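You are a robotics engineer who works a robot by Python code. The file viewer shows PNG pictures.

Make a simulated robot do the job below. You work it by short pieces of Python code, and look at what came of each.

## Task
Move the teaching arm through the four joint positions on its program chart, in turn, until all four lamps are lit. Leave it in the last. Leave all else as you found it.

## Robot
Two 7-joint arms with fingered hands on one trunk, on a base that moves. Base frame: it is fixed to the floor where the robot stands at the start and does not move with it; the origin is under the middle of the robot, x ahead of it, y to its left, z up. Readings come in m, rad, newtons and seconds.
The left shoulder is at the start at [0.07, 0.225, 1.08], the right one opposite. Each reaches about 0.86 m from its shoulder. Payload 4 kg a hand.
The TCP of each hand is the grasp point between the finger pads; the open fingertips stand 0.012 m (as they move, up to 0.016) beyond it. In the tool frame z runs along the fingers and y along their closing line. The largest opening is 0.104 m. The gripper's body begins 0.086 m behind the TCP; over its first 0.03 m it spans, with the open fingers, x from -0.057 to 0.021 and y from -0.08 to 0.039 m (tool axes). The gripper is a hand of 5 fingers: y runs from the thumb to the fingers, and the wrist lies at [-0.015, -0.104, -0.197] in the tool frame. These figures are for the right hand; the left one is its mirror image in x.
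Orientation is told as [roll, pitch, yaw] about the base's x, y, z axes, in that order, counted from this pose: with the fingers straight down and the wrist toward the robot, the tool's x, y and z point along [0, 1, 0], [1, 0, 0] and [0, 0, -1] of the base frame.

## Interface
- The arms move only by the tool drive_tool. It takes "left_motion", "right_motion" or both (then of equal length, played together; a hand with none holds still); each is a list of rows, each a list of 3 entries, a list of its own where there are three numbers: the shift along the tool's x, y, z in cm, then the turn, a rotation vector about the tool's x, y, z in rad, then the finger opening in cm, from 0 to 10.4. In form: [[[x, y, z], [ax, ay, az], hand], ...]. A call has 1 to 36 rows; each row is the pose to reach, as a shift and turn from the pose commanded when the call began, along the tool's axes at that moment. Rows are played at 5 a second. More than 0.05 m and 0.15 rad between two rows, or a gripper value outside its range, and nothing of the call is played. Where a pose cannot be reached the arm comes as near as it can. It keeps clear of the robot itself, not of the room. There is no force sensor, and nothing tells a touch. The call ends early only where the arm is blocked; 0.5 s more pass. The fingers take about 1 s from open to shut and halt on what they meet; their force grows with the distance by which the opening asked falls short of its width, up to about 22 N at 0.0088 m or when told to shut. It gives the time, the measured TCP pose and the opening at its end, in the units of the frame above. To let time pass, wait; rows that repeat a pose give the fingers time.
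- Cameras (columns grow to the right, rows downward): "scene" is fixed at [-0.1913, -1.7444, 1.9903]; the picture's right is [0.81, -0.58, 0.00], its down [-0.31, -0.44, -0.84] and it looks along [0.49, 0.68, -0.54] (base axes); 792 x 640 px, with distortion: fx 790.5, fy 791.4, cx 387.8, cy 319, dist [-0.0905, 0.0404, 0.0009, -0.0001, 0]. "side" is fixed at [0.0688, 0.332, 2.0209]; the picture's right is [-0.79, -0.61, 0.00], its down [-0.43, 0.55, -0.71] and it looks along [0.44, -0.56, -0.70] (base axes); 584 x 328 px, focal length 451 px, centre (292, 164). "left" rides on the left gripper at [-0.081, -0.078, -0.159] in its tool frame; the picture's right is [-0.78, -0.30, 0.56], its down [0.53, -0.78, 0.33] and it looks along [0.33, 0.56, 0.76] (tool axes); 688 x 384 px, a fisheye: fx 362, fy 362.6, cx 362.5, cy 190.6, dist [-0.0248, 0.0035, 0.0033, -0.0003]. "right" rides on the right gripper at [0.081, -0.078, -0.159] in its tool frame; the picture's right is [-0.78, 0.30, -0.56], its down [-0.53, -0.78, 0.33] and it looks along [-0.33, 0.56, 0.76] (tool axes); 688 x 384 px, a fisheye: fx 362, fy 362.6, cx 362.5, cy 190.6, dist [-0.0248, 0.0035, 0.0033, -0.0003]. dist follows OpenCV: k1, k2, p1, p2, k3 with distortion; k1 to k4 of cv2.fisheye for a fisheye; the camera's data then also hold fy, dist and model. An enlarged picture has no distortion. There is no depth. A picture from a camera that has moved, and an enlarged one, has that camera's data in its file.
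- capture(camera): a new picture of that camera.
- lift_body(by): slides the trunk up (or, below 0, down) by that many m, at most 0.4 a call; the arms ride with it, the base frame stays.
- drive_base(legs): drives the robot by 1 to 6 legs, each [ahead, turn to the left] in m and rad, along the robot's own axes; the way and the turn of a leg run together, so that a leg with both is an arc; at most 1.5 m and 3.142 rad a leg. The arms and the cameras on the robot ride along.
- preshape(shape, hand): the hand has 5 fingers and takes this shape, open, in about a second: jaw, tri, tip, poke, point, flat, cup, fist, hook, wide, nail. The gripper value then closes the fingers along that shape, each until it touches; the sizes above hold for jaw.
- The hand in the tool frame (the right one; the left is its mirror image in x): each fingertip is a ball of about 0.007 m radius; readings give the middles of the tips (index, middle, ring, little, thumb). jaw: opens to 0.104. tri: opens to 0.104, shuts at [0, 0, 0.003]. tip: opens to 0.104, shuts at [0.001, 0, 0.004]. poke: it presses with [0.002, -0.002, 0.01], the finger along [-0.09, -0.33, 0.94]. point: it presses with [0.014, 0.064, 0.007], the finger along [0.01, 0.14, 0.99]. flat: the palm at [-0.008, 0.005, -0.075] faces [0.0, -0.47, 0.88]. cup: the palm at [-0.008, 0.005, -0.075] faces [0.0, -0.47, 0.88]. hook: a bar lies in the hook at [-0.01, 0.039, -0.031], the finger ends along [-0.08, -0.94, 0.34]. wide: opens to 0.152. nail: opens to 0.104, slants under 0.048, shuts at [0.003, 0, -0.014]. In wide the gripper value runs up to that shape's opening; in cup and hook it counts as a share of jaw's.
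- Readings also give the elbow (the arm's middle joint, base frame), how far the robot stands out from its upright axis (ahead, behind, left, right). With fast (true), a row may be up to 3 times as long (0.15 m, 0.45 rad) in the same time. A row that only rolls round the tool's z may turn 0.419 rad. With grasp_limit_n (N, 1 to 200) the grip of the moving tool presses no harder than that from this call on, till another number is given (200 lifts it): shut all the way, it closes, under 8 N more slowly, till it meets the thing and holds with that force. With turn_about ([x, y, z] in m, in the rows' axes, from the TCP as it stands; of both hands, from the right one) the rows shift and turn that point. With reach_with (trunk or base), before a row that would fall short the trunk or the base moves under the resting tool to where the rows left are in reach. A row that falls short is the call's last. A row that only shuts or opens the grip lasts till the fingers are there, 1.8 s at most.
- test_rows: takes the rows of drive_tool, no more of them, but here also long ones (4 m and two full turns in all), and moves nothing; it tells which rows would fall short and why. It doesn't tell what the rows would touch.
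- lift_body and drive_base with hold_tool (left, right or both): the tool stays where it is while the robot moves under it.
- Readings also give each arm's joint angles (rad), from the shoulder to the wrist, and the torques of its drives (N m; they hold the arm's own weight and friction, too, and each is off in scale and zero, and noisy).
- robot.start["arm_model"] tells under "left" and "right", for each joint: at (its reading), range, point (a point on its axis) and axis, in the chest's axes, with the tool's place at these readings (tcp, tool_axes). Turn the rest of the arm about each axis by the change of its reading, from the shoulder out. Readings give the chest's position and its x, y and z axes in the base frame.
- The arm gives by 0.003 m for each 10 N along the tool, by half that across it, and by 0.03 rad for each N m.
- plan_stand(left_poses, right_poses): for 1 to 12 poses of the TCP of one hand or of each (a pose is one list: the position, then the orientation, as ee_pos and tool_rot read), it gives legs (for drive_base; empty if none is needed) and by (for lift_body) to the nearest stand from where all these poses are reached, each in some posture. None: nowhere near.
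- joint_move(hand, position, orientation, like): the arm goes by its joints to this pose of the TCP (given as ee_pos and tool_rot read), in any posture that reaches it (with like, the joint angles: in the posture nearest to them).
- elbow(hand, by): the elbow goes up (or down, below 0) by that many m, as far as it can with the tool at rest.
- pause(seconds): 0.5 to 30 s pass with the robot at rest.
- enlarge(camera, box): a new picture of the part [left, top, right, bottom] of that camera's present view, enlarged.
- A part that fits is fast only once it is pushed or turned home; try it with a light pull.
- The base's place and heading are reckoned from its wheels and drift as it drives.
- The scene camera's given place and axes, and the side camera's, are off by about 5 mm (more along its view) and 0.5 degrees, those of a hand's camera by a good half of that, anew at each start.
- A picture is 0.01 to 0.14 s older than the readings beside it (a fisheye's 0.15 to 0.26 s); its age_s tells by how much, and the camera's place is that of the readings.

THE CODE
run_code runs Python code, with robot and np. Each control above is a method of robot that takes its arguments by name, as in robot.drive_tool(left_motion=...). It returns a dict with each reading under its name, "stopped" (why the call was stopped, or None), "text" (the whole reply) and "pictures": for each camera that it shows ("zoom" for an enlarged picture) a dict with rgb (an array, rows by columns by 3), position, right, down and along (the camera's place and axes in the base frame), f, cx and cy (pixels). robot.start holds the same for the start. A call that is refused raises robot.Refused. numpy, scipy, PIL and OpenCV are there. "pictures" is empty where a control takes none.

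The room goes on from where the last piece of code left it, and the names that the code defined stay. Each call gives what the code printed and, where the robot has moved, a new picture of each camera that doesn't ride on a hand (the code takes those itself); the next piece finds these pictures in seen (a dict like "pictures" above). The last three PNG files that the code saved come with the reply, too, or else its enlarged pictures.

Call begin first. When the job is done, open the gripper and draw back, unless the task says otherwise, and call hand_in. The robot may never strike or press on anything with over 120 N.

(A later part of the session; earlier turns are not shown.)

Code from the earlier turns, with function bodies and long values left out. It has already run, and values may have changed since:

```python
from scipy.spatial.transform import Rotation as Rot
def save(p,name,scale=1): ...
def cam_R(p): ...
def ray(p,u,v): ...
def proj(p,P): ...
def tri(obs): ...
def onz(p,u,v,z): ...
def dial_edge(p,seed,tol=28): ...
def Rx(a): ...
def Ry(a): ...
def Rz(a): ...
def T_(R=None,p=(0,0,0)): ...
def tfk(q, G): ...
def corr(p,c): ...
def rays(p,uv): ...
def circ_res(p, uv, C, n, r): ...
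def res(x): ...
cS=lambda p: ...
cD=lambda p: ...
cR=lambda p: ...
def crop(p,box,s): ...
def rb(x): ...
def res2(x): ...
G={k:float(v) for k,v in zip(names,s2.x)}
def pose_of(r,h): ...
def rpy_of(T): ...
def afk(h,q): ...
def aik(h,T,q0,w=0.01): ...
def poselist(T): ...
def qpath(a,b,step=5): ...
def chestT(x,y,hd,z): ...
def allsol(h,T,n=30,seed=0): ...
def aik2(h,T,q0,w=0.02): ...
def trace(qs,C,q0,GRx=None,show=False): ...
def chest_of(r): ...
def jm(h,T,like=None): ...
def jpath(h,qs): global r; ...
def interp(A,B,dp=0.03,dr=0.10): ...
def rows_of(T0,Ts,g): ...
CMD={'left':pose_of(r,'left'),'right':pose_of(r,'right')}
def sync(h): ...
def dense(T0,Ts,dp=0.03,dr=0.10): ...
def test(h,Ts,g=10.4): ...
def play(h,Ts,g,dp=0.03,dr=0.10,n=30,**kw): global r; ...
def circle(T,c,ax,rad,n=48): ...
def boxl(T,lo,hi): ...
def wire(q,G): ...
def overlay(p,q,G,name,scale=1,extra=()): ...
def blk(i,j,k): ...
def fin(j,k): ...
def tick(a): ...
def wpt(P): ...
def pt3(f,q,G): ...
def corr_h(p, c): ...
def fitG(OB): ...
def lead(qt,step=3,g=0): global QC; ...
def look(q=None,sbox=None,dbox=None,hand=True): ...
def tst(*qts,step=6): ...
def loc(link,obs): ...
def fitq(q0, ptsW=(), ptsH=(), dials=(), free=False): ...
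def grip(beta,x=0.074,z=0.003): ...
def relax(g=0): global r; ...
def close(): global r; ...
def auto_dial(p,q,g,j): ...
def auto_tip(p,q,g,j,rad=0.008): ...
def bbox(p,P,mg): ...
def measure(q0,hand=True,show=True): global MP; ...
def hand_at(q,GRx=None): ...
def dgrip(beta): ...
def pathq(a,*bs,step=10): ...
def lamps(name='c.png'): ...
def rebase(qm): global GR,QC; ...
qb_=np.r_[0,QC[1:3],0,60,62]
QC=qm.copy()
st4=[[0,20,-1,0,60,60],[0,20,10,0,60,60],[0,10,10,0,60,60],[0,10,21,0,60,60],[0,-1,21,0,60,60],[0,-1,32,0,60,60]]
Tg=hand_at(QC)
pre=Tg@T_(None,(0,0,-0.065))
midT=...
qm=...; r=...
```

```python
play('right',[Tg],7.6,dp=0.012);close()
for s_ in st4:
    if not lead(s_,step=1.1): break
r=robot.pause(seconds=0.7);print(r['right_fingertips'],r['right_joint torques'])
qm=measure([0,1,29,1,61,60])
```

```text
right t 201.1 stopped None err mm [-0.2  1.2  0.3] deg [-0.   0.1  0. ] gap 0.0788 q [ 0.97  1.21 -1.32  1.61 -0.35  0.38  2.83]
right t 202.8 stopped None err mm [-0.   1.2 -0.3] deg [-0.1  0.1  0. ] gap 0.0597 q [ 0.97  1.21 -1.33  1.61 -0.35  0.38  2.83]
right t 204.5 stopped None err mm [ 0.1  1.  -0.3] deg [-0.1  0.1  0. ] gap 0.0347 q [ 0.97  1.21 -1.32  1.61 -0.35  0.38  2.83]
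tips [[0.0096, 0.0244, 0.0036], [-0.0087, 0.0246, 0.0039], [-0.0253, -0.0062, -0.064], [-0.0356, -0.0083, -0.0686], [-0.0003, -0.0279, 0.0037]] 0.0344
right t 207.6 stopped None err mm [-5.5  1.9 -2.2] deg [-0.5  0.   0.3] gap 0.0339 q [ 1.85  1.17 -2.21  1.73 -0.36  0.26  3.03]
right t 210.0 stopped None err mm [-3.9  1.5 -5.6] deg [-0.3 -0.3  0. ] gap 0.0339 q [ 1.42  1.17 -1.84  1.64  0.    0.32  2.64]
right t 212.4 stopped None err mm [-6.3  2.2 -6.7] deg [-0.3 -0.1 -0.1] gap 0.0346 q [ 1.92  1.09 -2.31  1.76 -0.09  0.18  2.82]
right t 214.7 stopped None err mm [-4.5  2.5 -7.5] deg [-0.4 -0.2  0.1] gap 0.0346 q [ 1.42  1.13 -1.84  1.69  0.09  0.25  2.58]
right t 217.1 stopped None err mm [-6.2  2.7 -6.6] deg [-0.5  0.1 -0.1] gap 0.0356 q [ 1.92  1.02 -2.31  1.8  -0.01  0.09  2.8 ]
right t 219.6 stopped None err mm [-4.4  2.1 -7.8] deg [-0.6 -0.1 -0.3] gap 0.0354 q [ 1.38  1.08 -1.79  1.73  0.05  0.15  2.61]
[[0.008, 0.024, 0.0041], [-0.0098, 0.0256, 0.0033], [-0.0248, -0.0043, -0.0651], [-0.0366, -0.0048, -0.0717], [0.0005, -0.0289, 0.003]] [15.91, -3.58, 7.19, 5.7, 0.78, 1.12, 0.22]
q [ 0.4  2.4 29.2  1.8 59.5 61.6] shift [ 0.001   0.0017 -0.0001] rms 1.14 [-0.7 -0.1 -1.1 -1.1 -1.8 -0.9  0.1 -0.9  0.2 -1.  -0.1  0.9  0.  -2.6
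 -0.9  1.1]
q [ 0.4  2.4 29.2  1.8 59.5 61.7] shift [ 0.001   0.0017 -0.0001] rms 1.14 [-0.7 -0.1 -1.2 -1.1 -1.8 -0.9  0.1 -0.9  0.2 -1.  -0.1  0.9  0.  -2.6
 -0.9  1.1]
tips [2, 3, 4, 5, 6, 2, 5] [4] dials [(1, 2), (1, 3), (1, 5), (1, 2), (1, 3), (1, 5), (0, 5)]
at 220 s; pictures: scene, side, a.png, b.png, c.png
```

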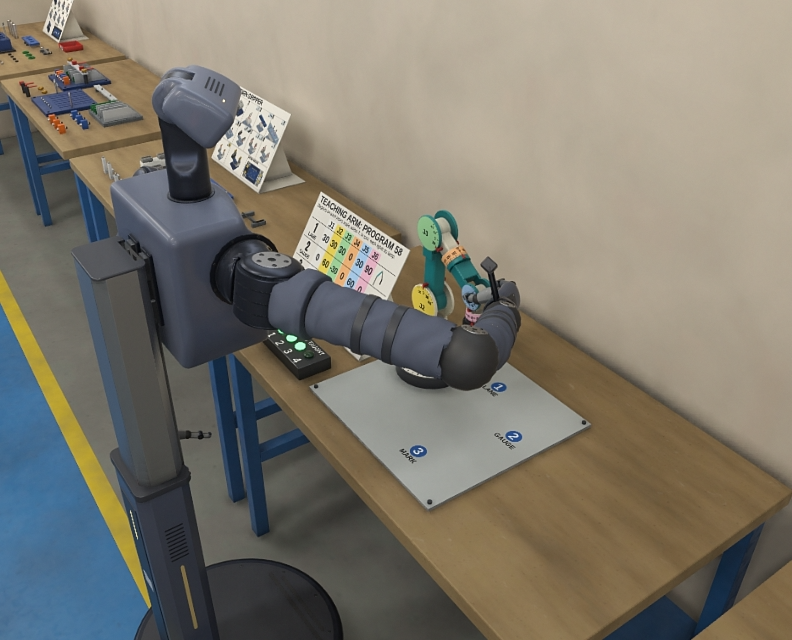

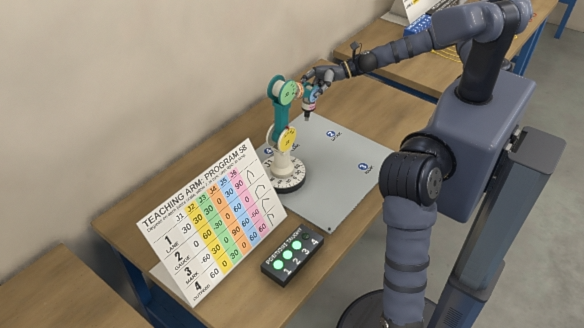

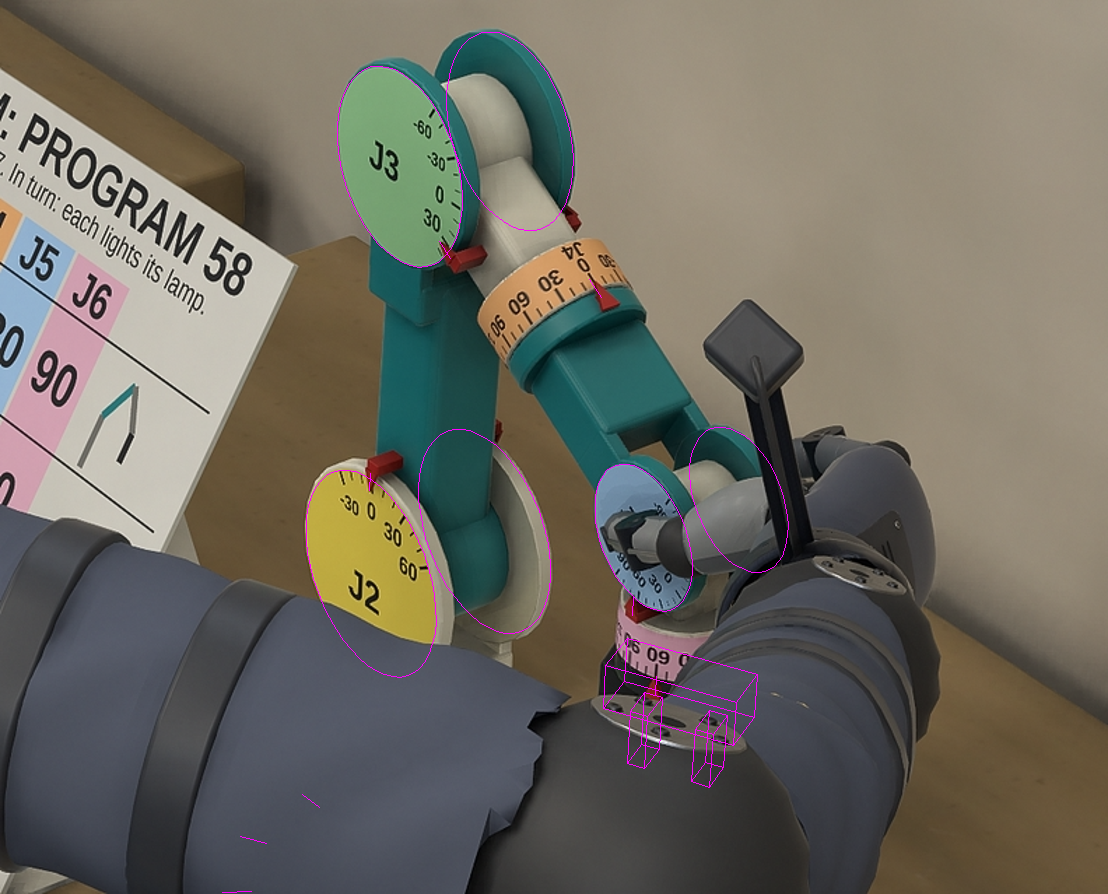

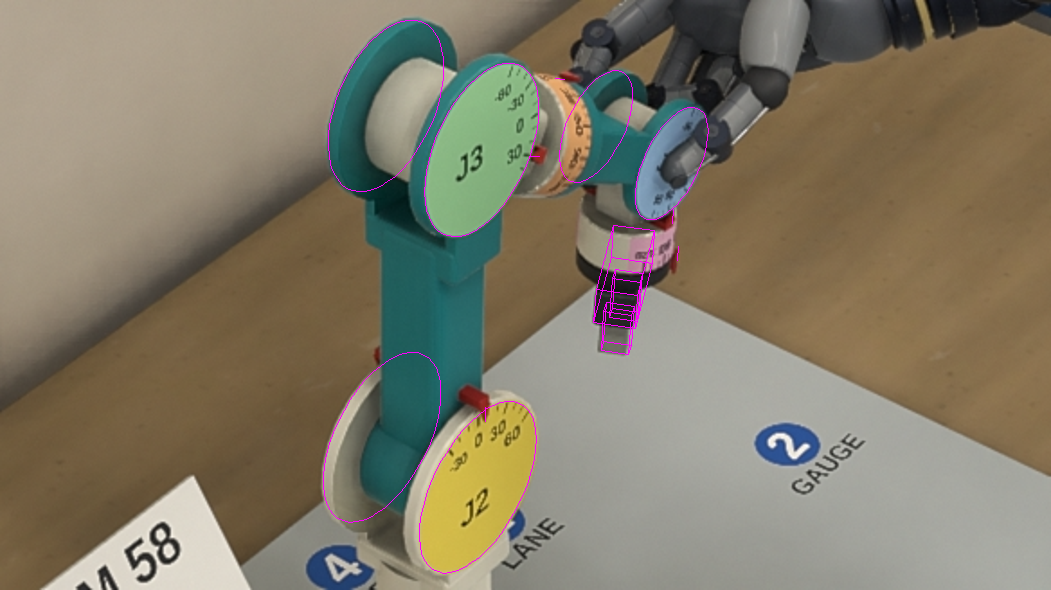

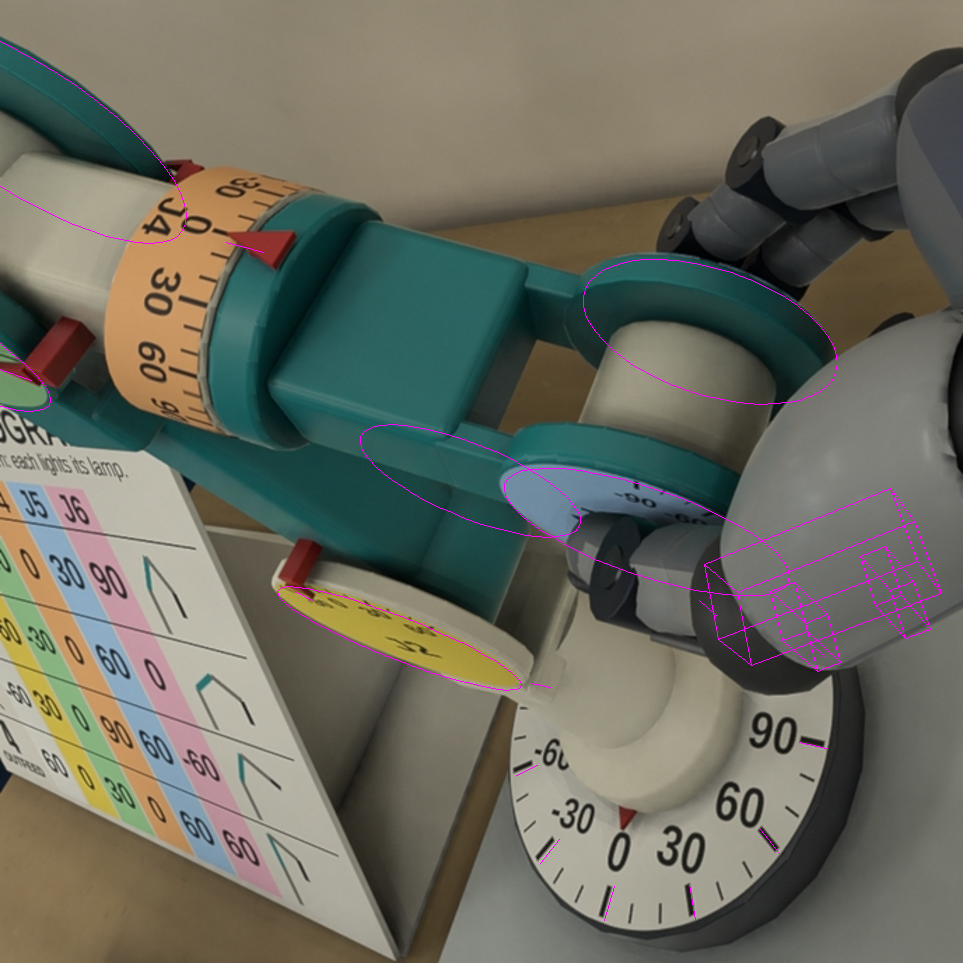

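```python
lead(QC+[0,-2.2,0.8,-1,0,0],step=0.8)
relax();r=robot.pause(seconds=0.5);sync('right')
qm=measure([0,0.5,30,1,61,60],show=False);rebase(qm)
qt=np.r_[25,qm[1:3],0,61,60]
if tst(qt,step=3): lead(qt,step=1.8)
relax();play('right',[CMD['right']],8.0);r=robot.pause(seconds=0.6)
qm=measure(qt)
```

```text
right t 221.1 stopped None err mm [-5.9  2.5 -7.4] deg [-0.6  0.1 -0. ] gap 0.0354 q [ 1.47  1.07 -1.88  1.74  0.04  0.14  2.65]
right t 222.2 stopped None err mm [-0.2  0.6 -1.1] deg [-0.1 -0.2 -0.2] gap 0.0349 q [ 1.46  1.07 -1.87  1.73  0.04  0.15  2.64]
q [ 0.8  1.1 29.9  1.1 59.6 60. ] shift [ 0.0008 -0.0007 -0.0008] rms 1.61 [-0.7  0.1 -1.4 -0.8 -1.9 -0.9 -0.  -0.7 -0.2  1.4 -0.3 -2.4 -0.1  0. ]
q [ 0.8  1.1 29.8  1.5 59.6 60. ] shift [ 0.0005  0.0006 -0.0015] rms 1.53 [-0.7  0.1 -1.4 -0.9 -2.  -0.9  0.  -0.7  0.3  1.3 -0.3 -2.4 -0.8  1.1]
tips [2, 3, 4, 5, 2, 5] [4] dials [(1, 2), (1, 3), (1, 5), (1, 2), (1, 3), (1, 5), (0, 5)]
grip [0.169  0.0013 0.0012] [ 1.1413 33.6307  1.169 ]
every row is in reach
right t 225.8 stopped None err mm [-0.4 -1.5  0.3] deg [-0.5  0.  -0. ] gap 0.0349 q [ 1.52  0.65 -2.01  0.96  0.08  0.94  2.64]
right t 226.6 stopped None err mm [ 0.  -0.1  0. ] deg [-0.2  0.2  0.1] gap 0.0349 q [ 1.52  0.65 -2.01  0.96  0.08  0.94  2.64]
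right t 228.2 stopped None err mm [0.9 0.2 0.4] deg [-0.   0.1  0.3] gap 0.0794 q [ 1.52  0.65 -2.01  0.96  0.08  0.94  2.64]
q [24.8  1.3 30.3  0.5 61.  60. ] shift [ 0.0021  0.0023 -0.0013] rms 0.57 [-1.6 -0.4 -2.9  0.2 -0.7  0.6]
q [24.5  1.4 29.9  0.4 61.  60. ] shift [ 0.0026  0.0027 -0.0016] rms 0.53 [-1.5 -0.4 -2.7  0.1 -0.6  0.3]
tips [3, 4] [4] dials [(1, 3), (1, 3), (0, 5)]
at 229 s; pictures: scene, side, a.png, b.png, c.png
```

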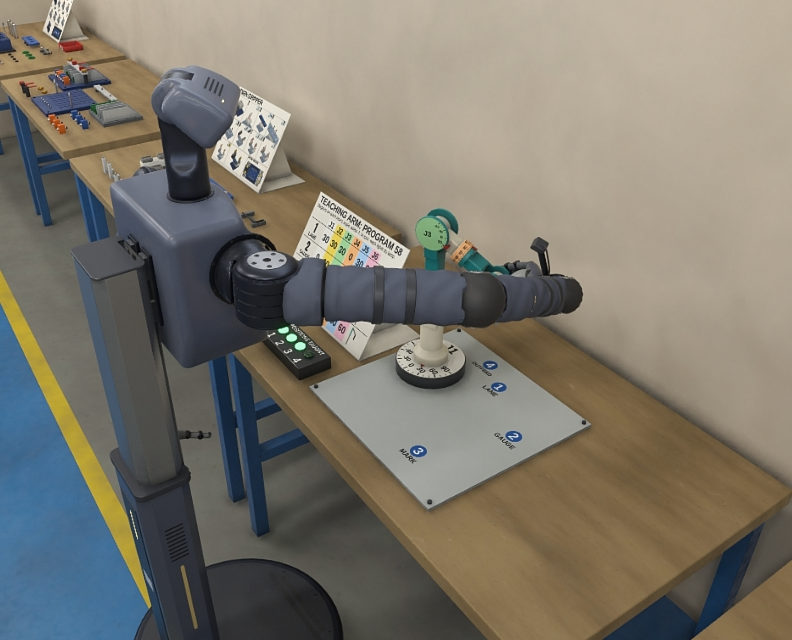

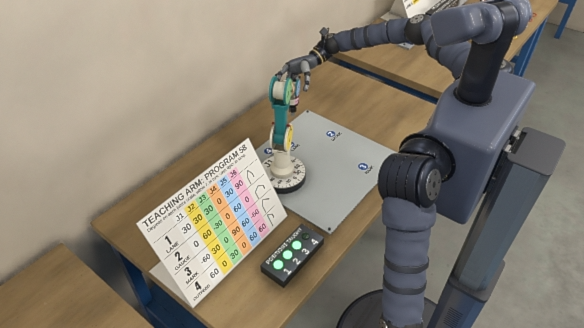

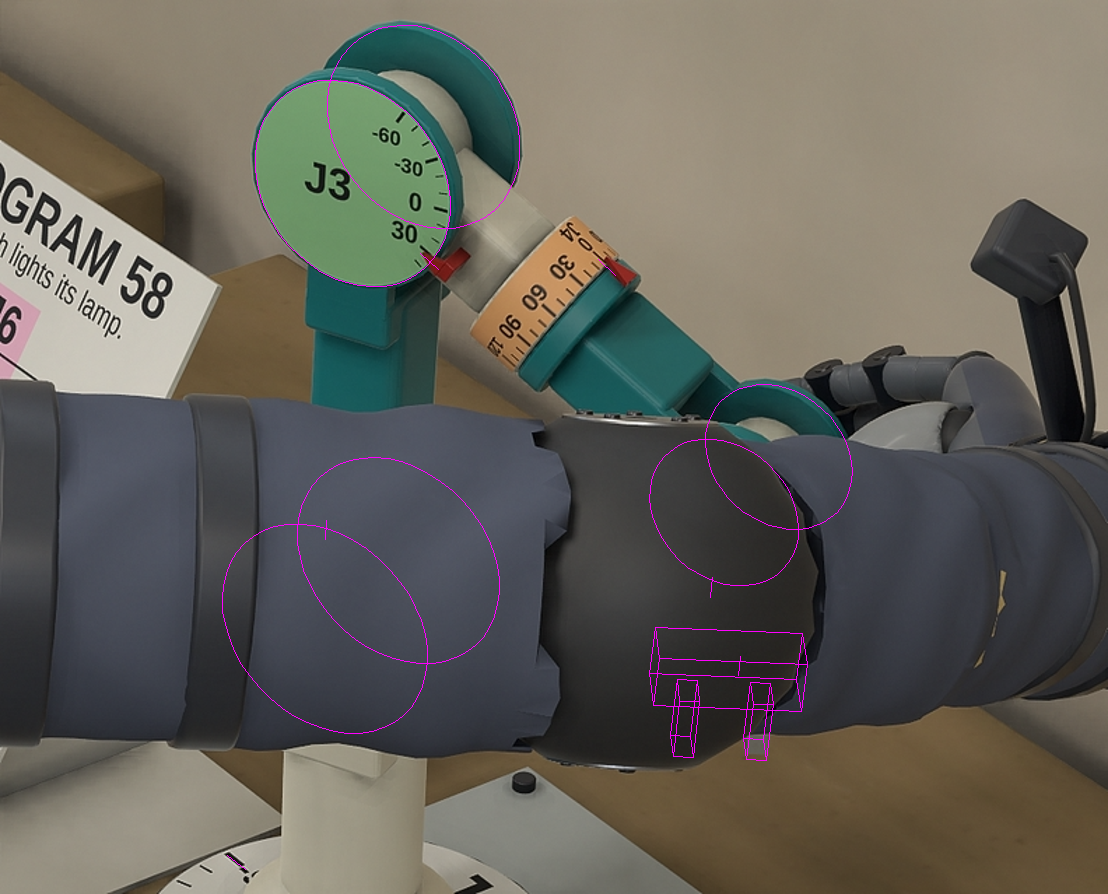

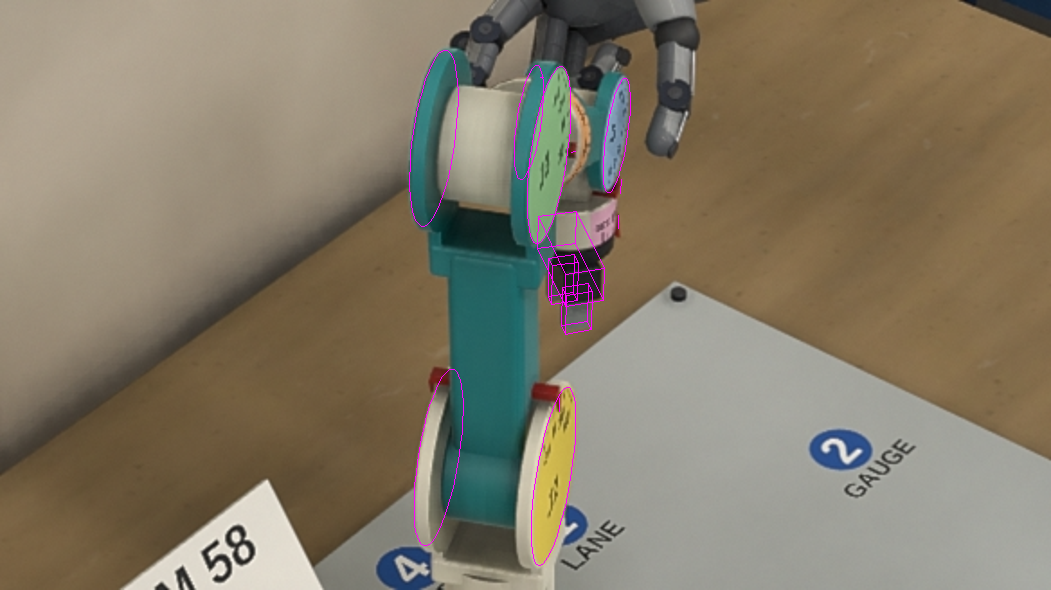

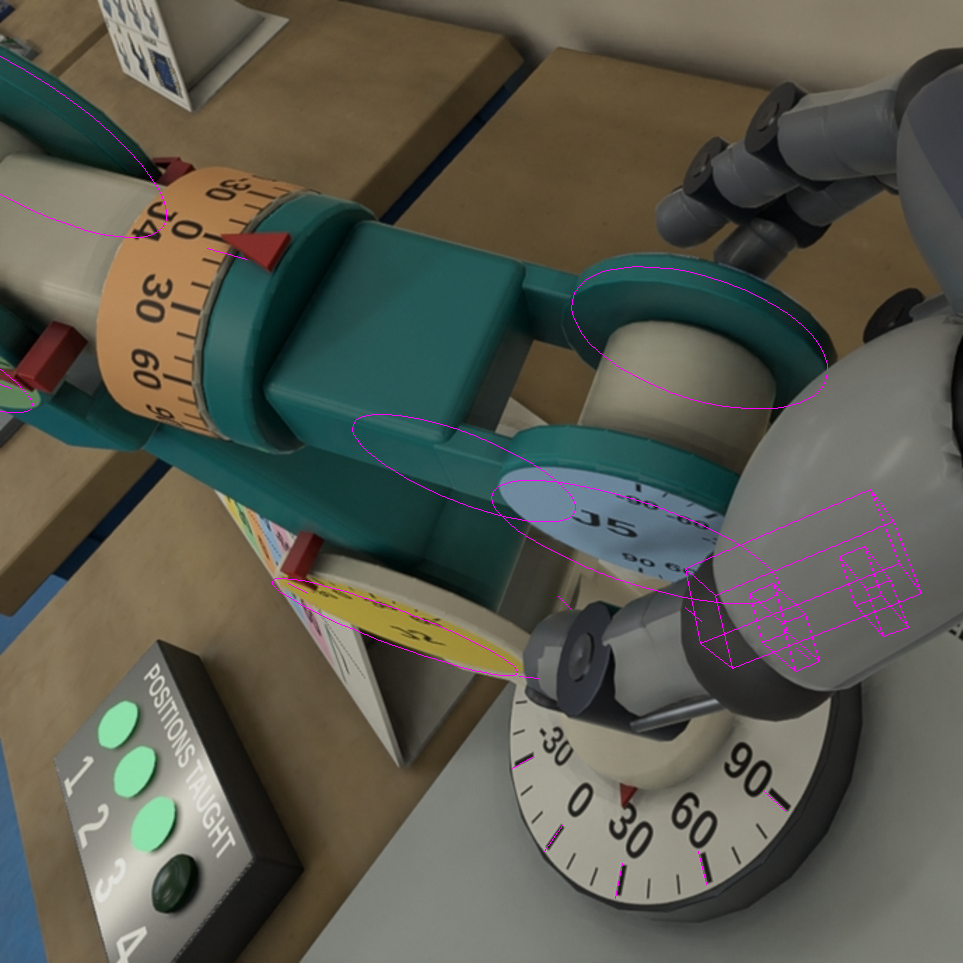

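```python
QC=np.array([25.3,1.3,30,0.8,61,60.]);LINK=5
back=CMD['right']@T_(None,(0,0,-0.065))
def arc(A,B):
    return T_(A[:3,:3]@Rot.from_rotvec(0.5*Rot.from_matrix(A[:3,:3].T@B[:3,:3]).as_rotvec()).as_matrix(),(A[:3,3]+B[:3,3])/2)@T_(None,(0,0,-0.015))
GR=grip(-20,0.075,0.003);Tg=hand_at(QC);pre=Tg@T_(None,(0,0,-0.065));way=[back,arc(back,pre),pre]
qf=np.r_[61,QC[1:]]
t=test('right',way+[Tg]+[hand_at(q) for q in qpath(QC,qf,4)]+[hand_at(qf)@T_(None,(0,0,-0.08))]);print(t)
if 'every row' in t and play('right',way,8.0,dp=0.015,dr=0.07):
    r=robot.pause(seconds=0.7);qm=measure(QC)
```

```text
every row is in reach
right fingertips at the last pose, as now bent (base frame): [[0.951, -0.692, 1.097], [0.95, -0.697, 1.081], [0.895, -0.757, 1.086], [0.894, -0.767, 1.078], [0.856, -0.694, 1.093]]
right t 233.5 stopped None err mm [ 0.3 -1.   2.5] deg [-0.2  0.   0.4] gap 0.0786 q [ 0.33  0.85 -0.67  1.88 -0.07 -0.49  2.39]
q [25.3  1.1 30.2 -0.8 60.2 61.6] shift [ 0.0005 -0.0021  0.0004] rms 0.28 [-0.5 -0.2 -1.5 -0.5 -2.5 -0.7 -0.1 -1.1 -0.6 -0.7 -1.1 -0.5 -0.5 -1.1
 -0.1 -0.8]
q [25.3  1.1 30.2 -0.8 60.2 61.6] shift [ 0.0005 -0.0021  0.0004] rms 0.28 [-0.5 -0.2 -1.5 -0.5 -2.5 -0.7 -0.1 -1.1 -0.6 -0.7 -1.1 -0.5 -0.5 -1.1
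 -0.1 -0.8]
tips [2, 3, 4, 5, 6] [2, 5, 6] dials [(1, 2), (1, 3), (1, 5), (0, 2), (0, 5)]
at 234 s; pictures: scene, side, a.png, b.png, c.png
```

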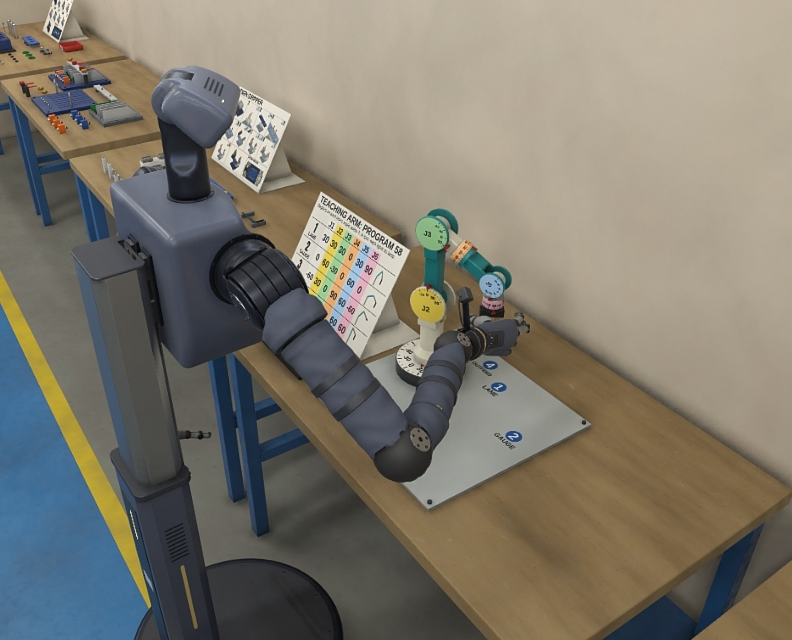

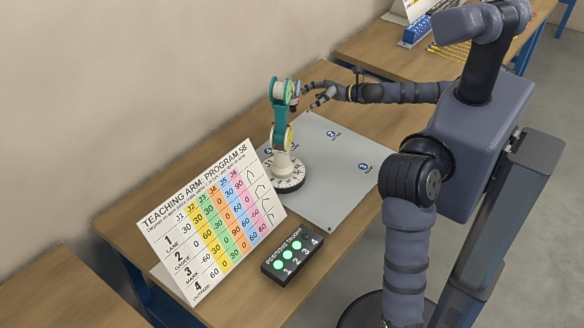

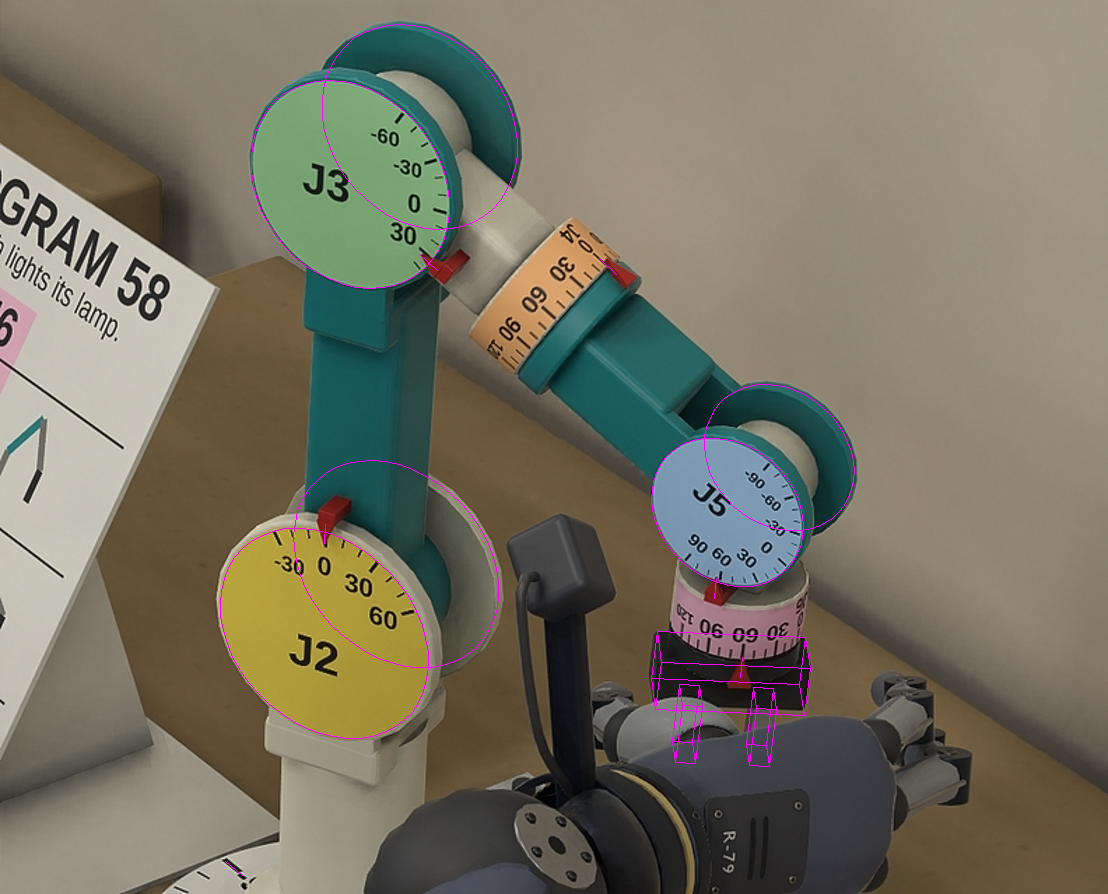

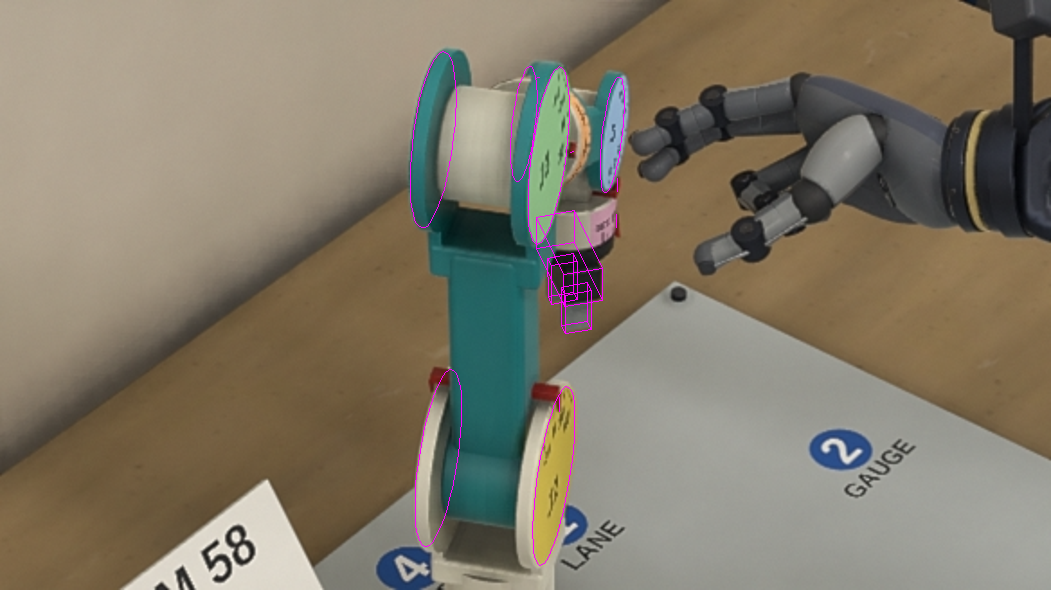

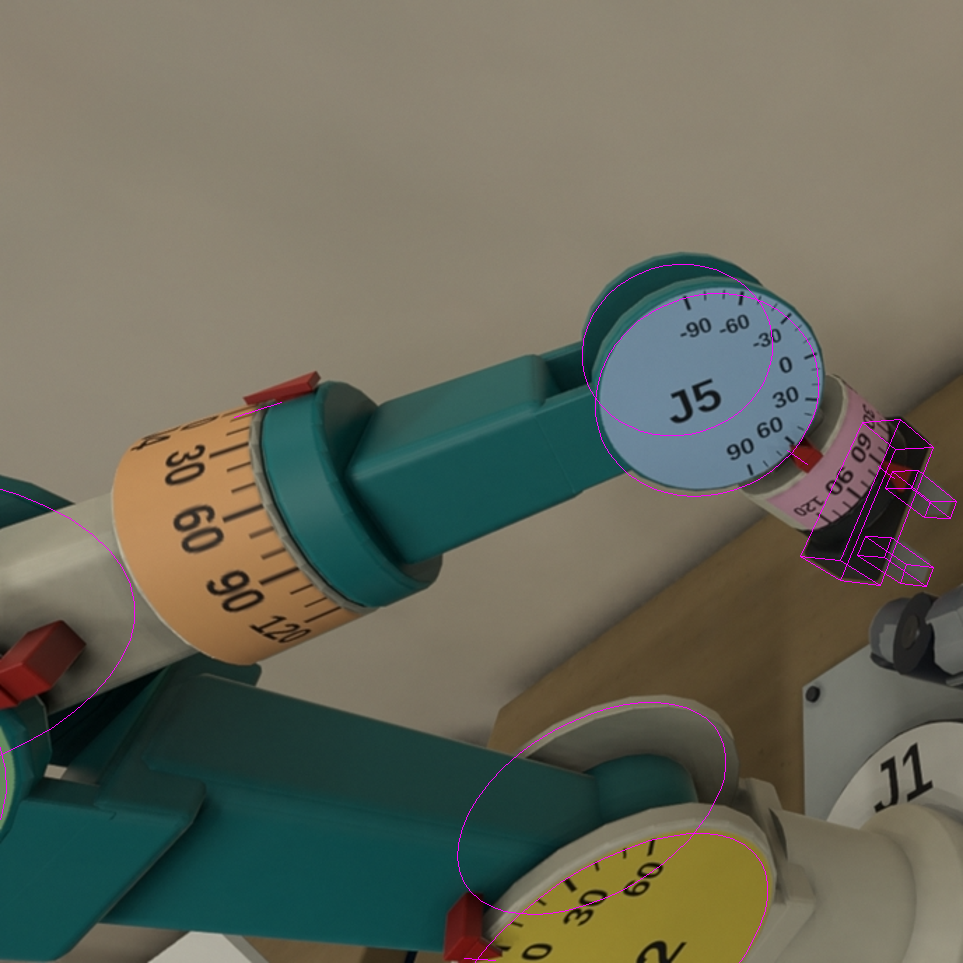

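```python
QC=qm.copy();Tg=hand_at(QC);Tg[:3,3]+=[0.0003,-0.001,0.0003]
play('right',[Tg],7.6,dp=0.012);close()
qf=np.r_[61,QC[1:3],0,60.3,60.5]
if tst(qf,step=3): lead(qf,step=1.5)
r=robot.pause(seconds=1.5);print(r['right_fingertips'])
qm=measure([59,1,30,0,60,60]);lamps('b.png')
```

```text
right t 235.7 stopped None err mm [-1.1 -1.   1.6] deg [-0.2 -0.1  0.3] gap 0.0777 q [ 0.43  0.66 -0.74  1.74 -0.1  -0.56  2.3 ]
right t 236.9 stopped None err mm [-1.1 -0.9  1.2] deg [-0.2  0.   0.3] gap 0.0565 q [ 0.43  0.66 -0.74  1.74 -0.1  -0.56  2.3 ]
right t 238.2 stopped None err mm [-1.3 -0.8  1.4] deg [-0.2 -0.1  0.3] gap 0.0457 q [ 0.43  0.66 -0.74  1.74 -0.1  -0.56  2.3 ]
tips [[0.0077, 0.0309, 0.0037], [-0.0086, 0.0312, 0.0037], [-0.0244, -0.0061, -0.065], [-0.0362, -0.0066, -0.0701], [0.0006, -0.0322, 0.0034]] 0.0452
every row is in reach
right t 244.1 stopped None err mm [ 0.4 -0.1  0.1] deg [-0.1  0.2  0.1] gap 0.0439 q [ 1.26  0.53 -1.83  0.94  0.39  0.45  2.42]
[[0.0077, 0.0297, 0.0046], [-0.0088, 0.0308, 0.0038], [-0.0252, -0.0051, -0.0653], [-0.0373, -0.0052, -0.0699], [-0.0006, -0.0331, 0.0026]]
q [59.7  1.4 29.7  1.8 61.4 59.7] shift [ 0.0007 -0.0007  0.0005] rms 0.37 [-0.2  0.  -1.5 -0.6 -2.4 -0.3  0.2 -0.7 -0.1 -0.9 -0.3 -0.4 -0.1  0. ]
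q [59.7  1.4 29.7  1.8 61.3 59.8] shift [ 0.0007 -0.0007  0.0005] rms 0.37 [-0.2  0.  -1.5 -0.6 -2.4 -0.3  0.2 -0.7 -0.1 -0.9 -0.3 -0.4 -0.1  0. ]
tips [2, 3, 4, 5, 6] [5, 6] dials [(1, 3), (1, 5), (1, 2), (1, 3), (1, 5), (0, 5)]
at 246 s; pictures: scene, side, a.png, c.png, b.png
```

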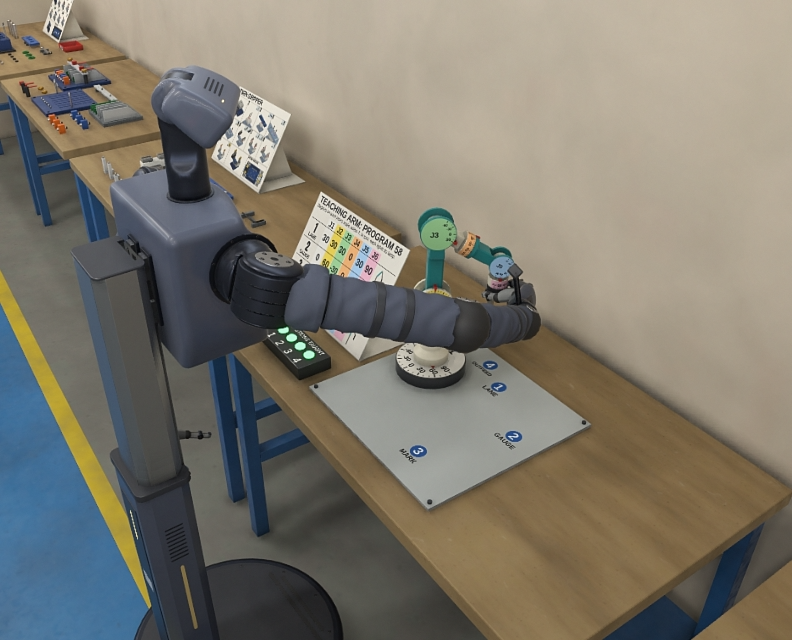

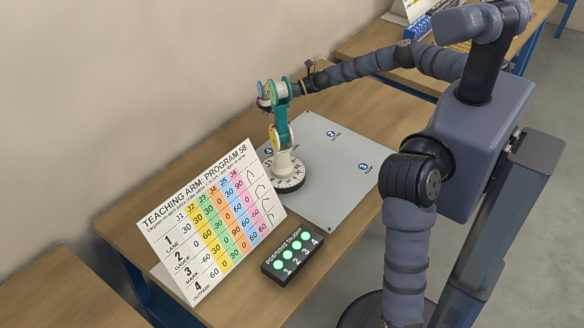

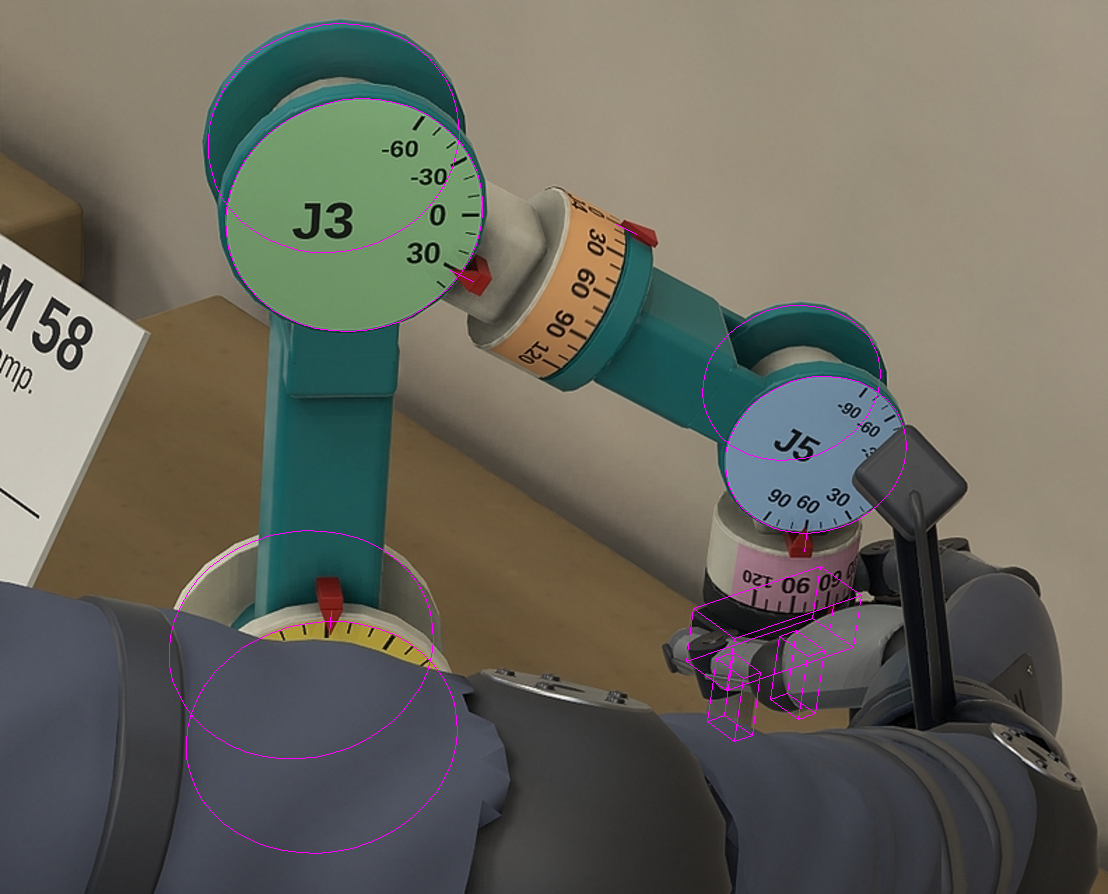

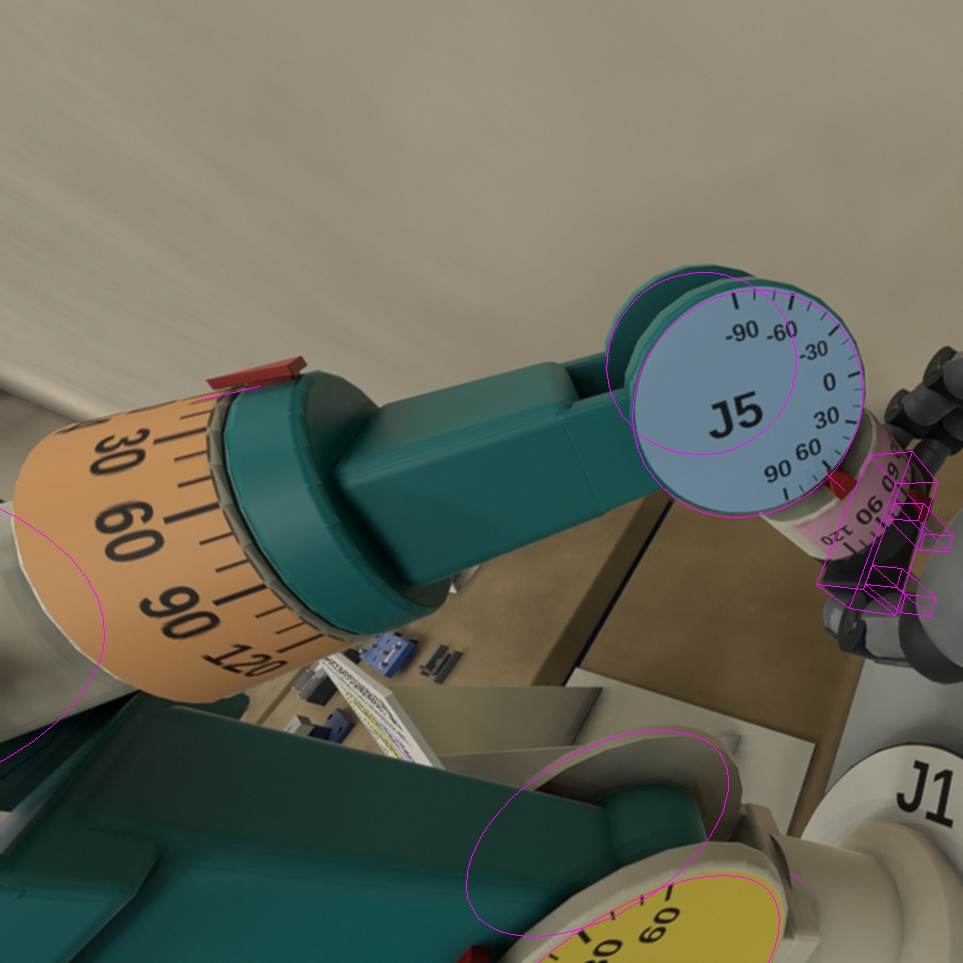

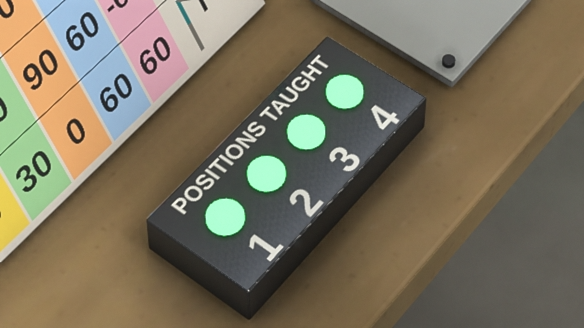

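```python
relax();play('right',[CMD['right']],8.5);r=robot.pause(seconds=0.6)
A_=CMD['right']@T_(None,(0,0,-0.10));B_=A_.copy();B_[:3,3]+=[-0.10,-0.10,0.0]
t=test('right',[A_,B_],8.5);print(t)
if 'every row' in t and play('right',[A_,B_],8.5,dp=0.015):
    r=robot.drive_base(legs=[[-0.2,0]]);print(r['stopped'],r['right_ee_pos']);sync('right')
    play('right',[CMD['right']],10.4)
r=robot.pause(seconds=10)
qm=measure([60,1,30,1,61,60],hand=False);lamps('c.png')
```

```text
right t 246.9 stopped None err mm [0.  0.2 0.1] deg [ 0.1 -0.  -0. ] gap 0.0439 q [ 1.26  0.52 -1.83  0.94  0.39  0.45  2.42]
right t 248.6 stopped None err mm [0.2 1.7 0.6] deg [ 0.  -0.2  0.1] gap 0.0841 q [ 1.26  0.52 -1.83  0.93  0.39  0.45  2.42]
every row is in reach
right fingertips at the last pose, as now bent (base frame): [[0.852, -0.81, 1.106], [0.851, -0.816, 1.089], [0.793, -0.876, 1.095], [0.792, -0.886, 1.086], [0.752, -0.812, 1.101]]
right t 253.1 stopped None err mm [-0.1 -0.3  1.3] deg [-0.   0.   0.1] gap 0.0841 q [ 1.35  1.07 -1.91  1.28  0.3   0.65  2.43]
None [0.6052, -0.8165, 1.1008]
right t 256.1 stopped None err mm [ 0.5 -3.   0.5] deg [-0.  0.  0.] gap 0.1032 q [ 1.34  1.06 -1.9   1.28  0.3   0.66  2.43]
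q [59.7  1.4 29.7  1.8 61.5 57.9] shift [0. 0. 0.] rms 0.37 [-0.3 -0.2 -1.  -0.2 -2.4 -0.2  0.1 -0.6 -0.1 -0.3]
q [59.7  1.4 29.7  1.8 61.5 57.9] shift [0. 0. 0.] rms 0.37 [-0.3 -0.2 -1.  -0.2 -2.4 -0.2  0.1 -0.6 -0.1 -0.3]
tips [2, 3, 4, 5, 6] [] dials [(1, 2), (1, 3), (1, 5), (1, 2), (1, 3), (1, 5)]
at 266 s; pictures: scene, side, a.png, b.png, c.png
```

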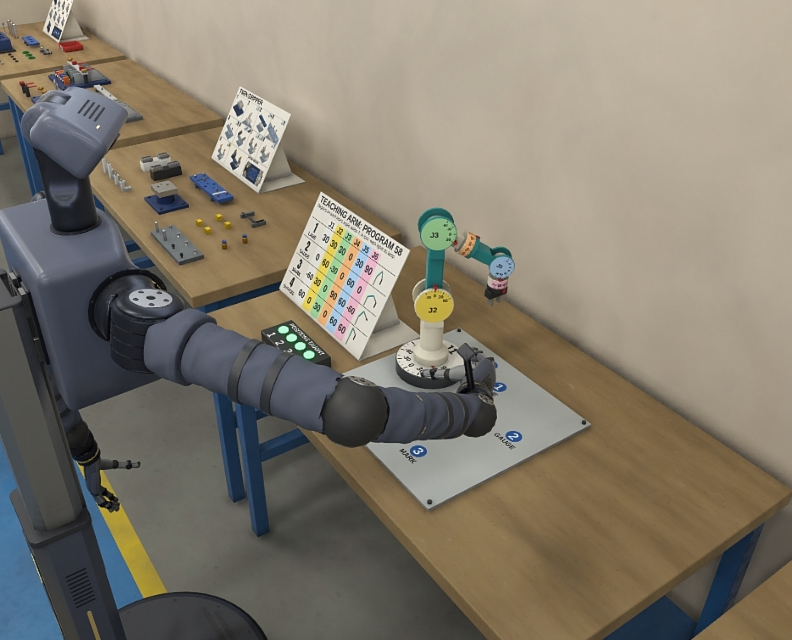

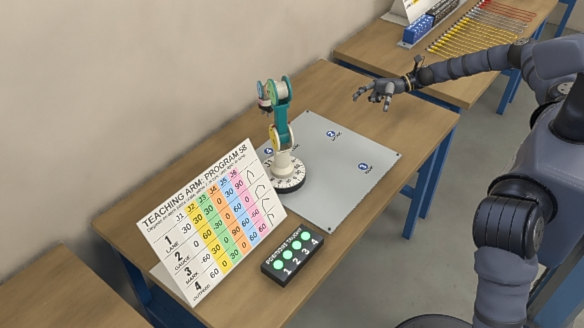

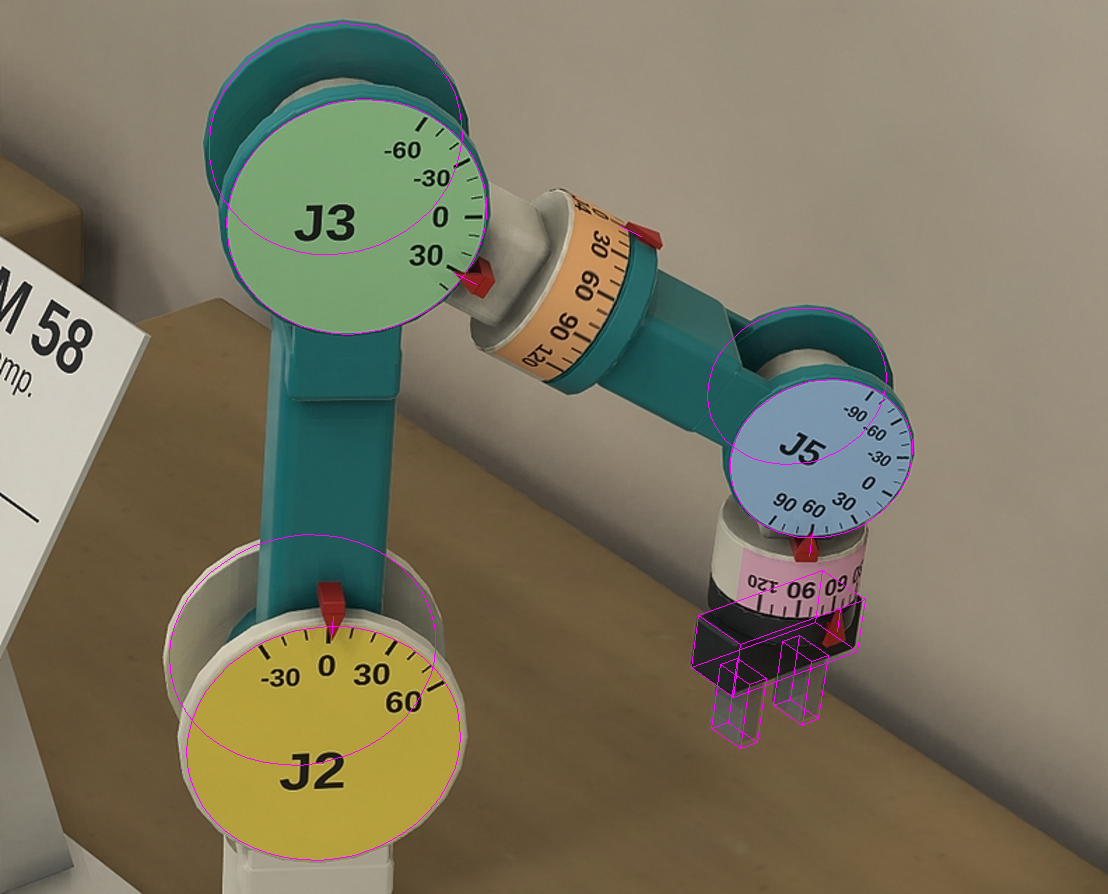

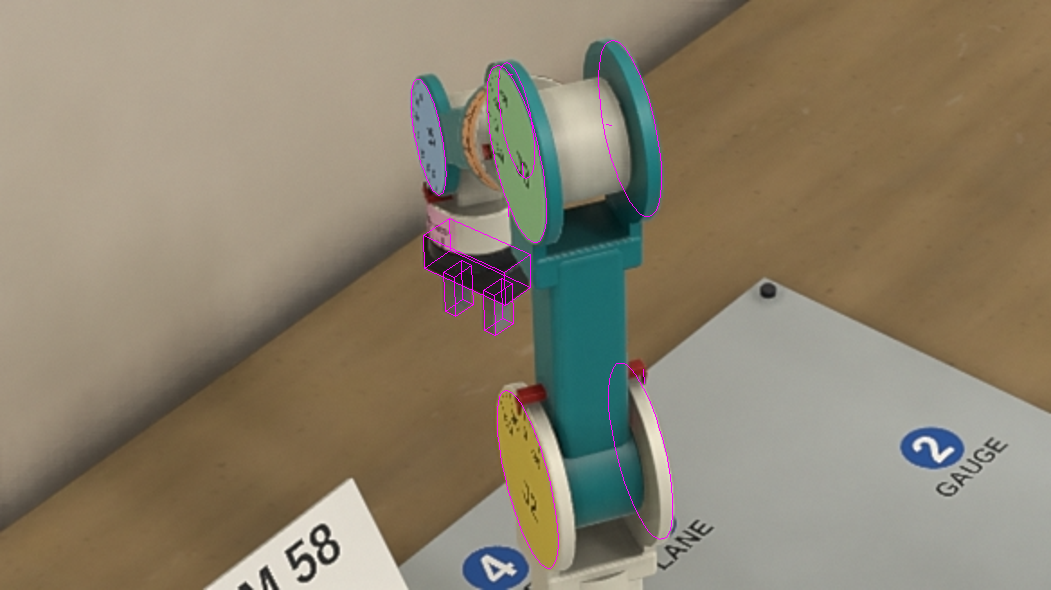

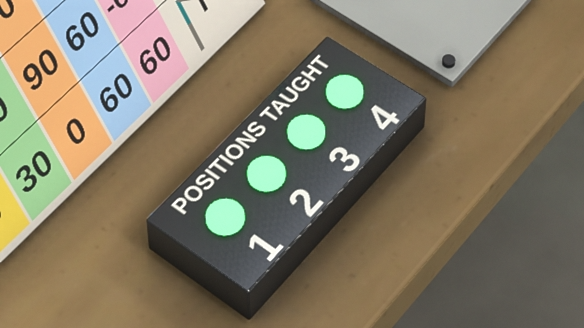

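Request:
hand_in()

```text
Handed in.
```

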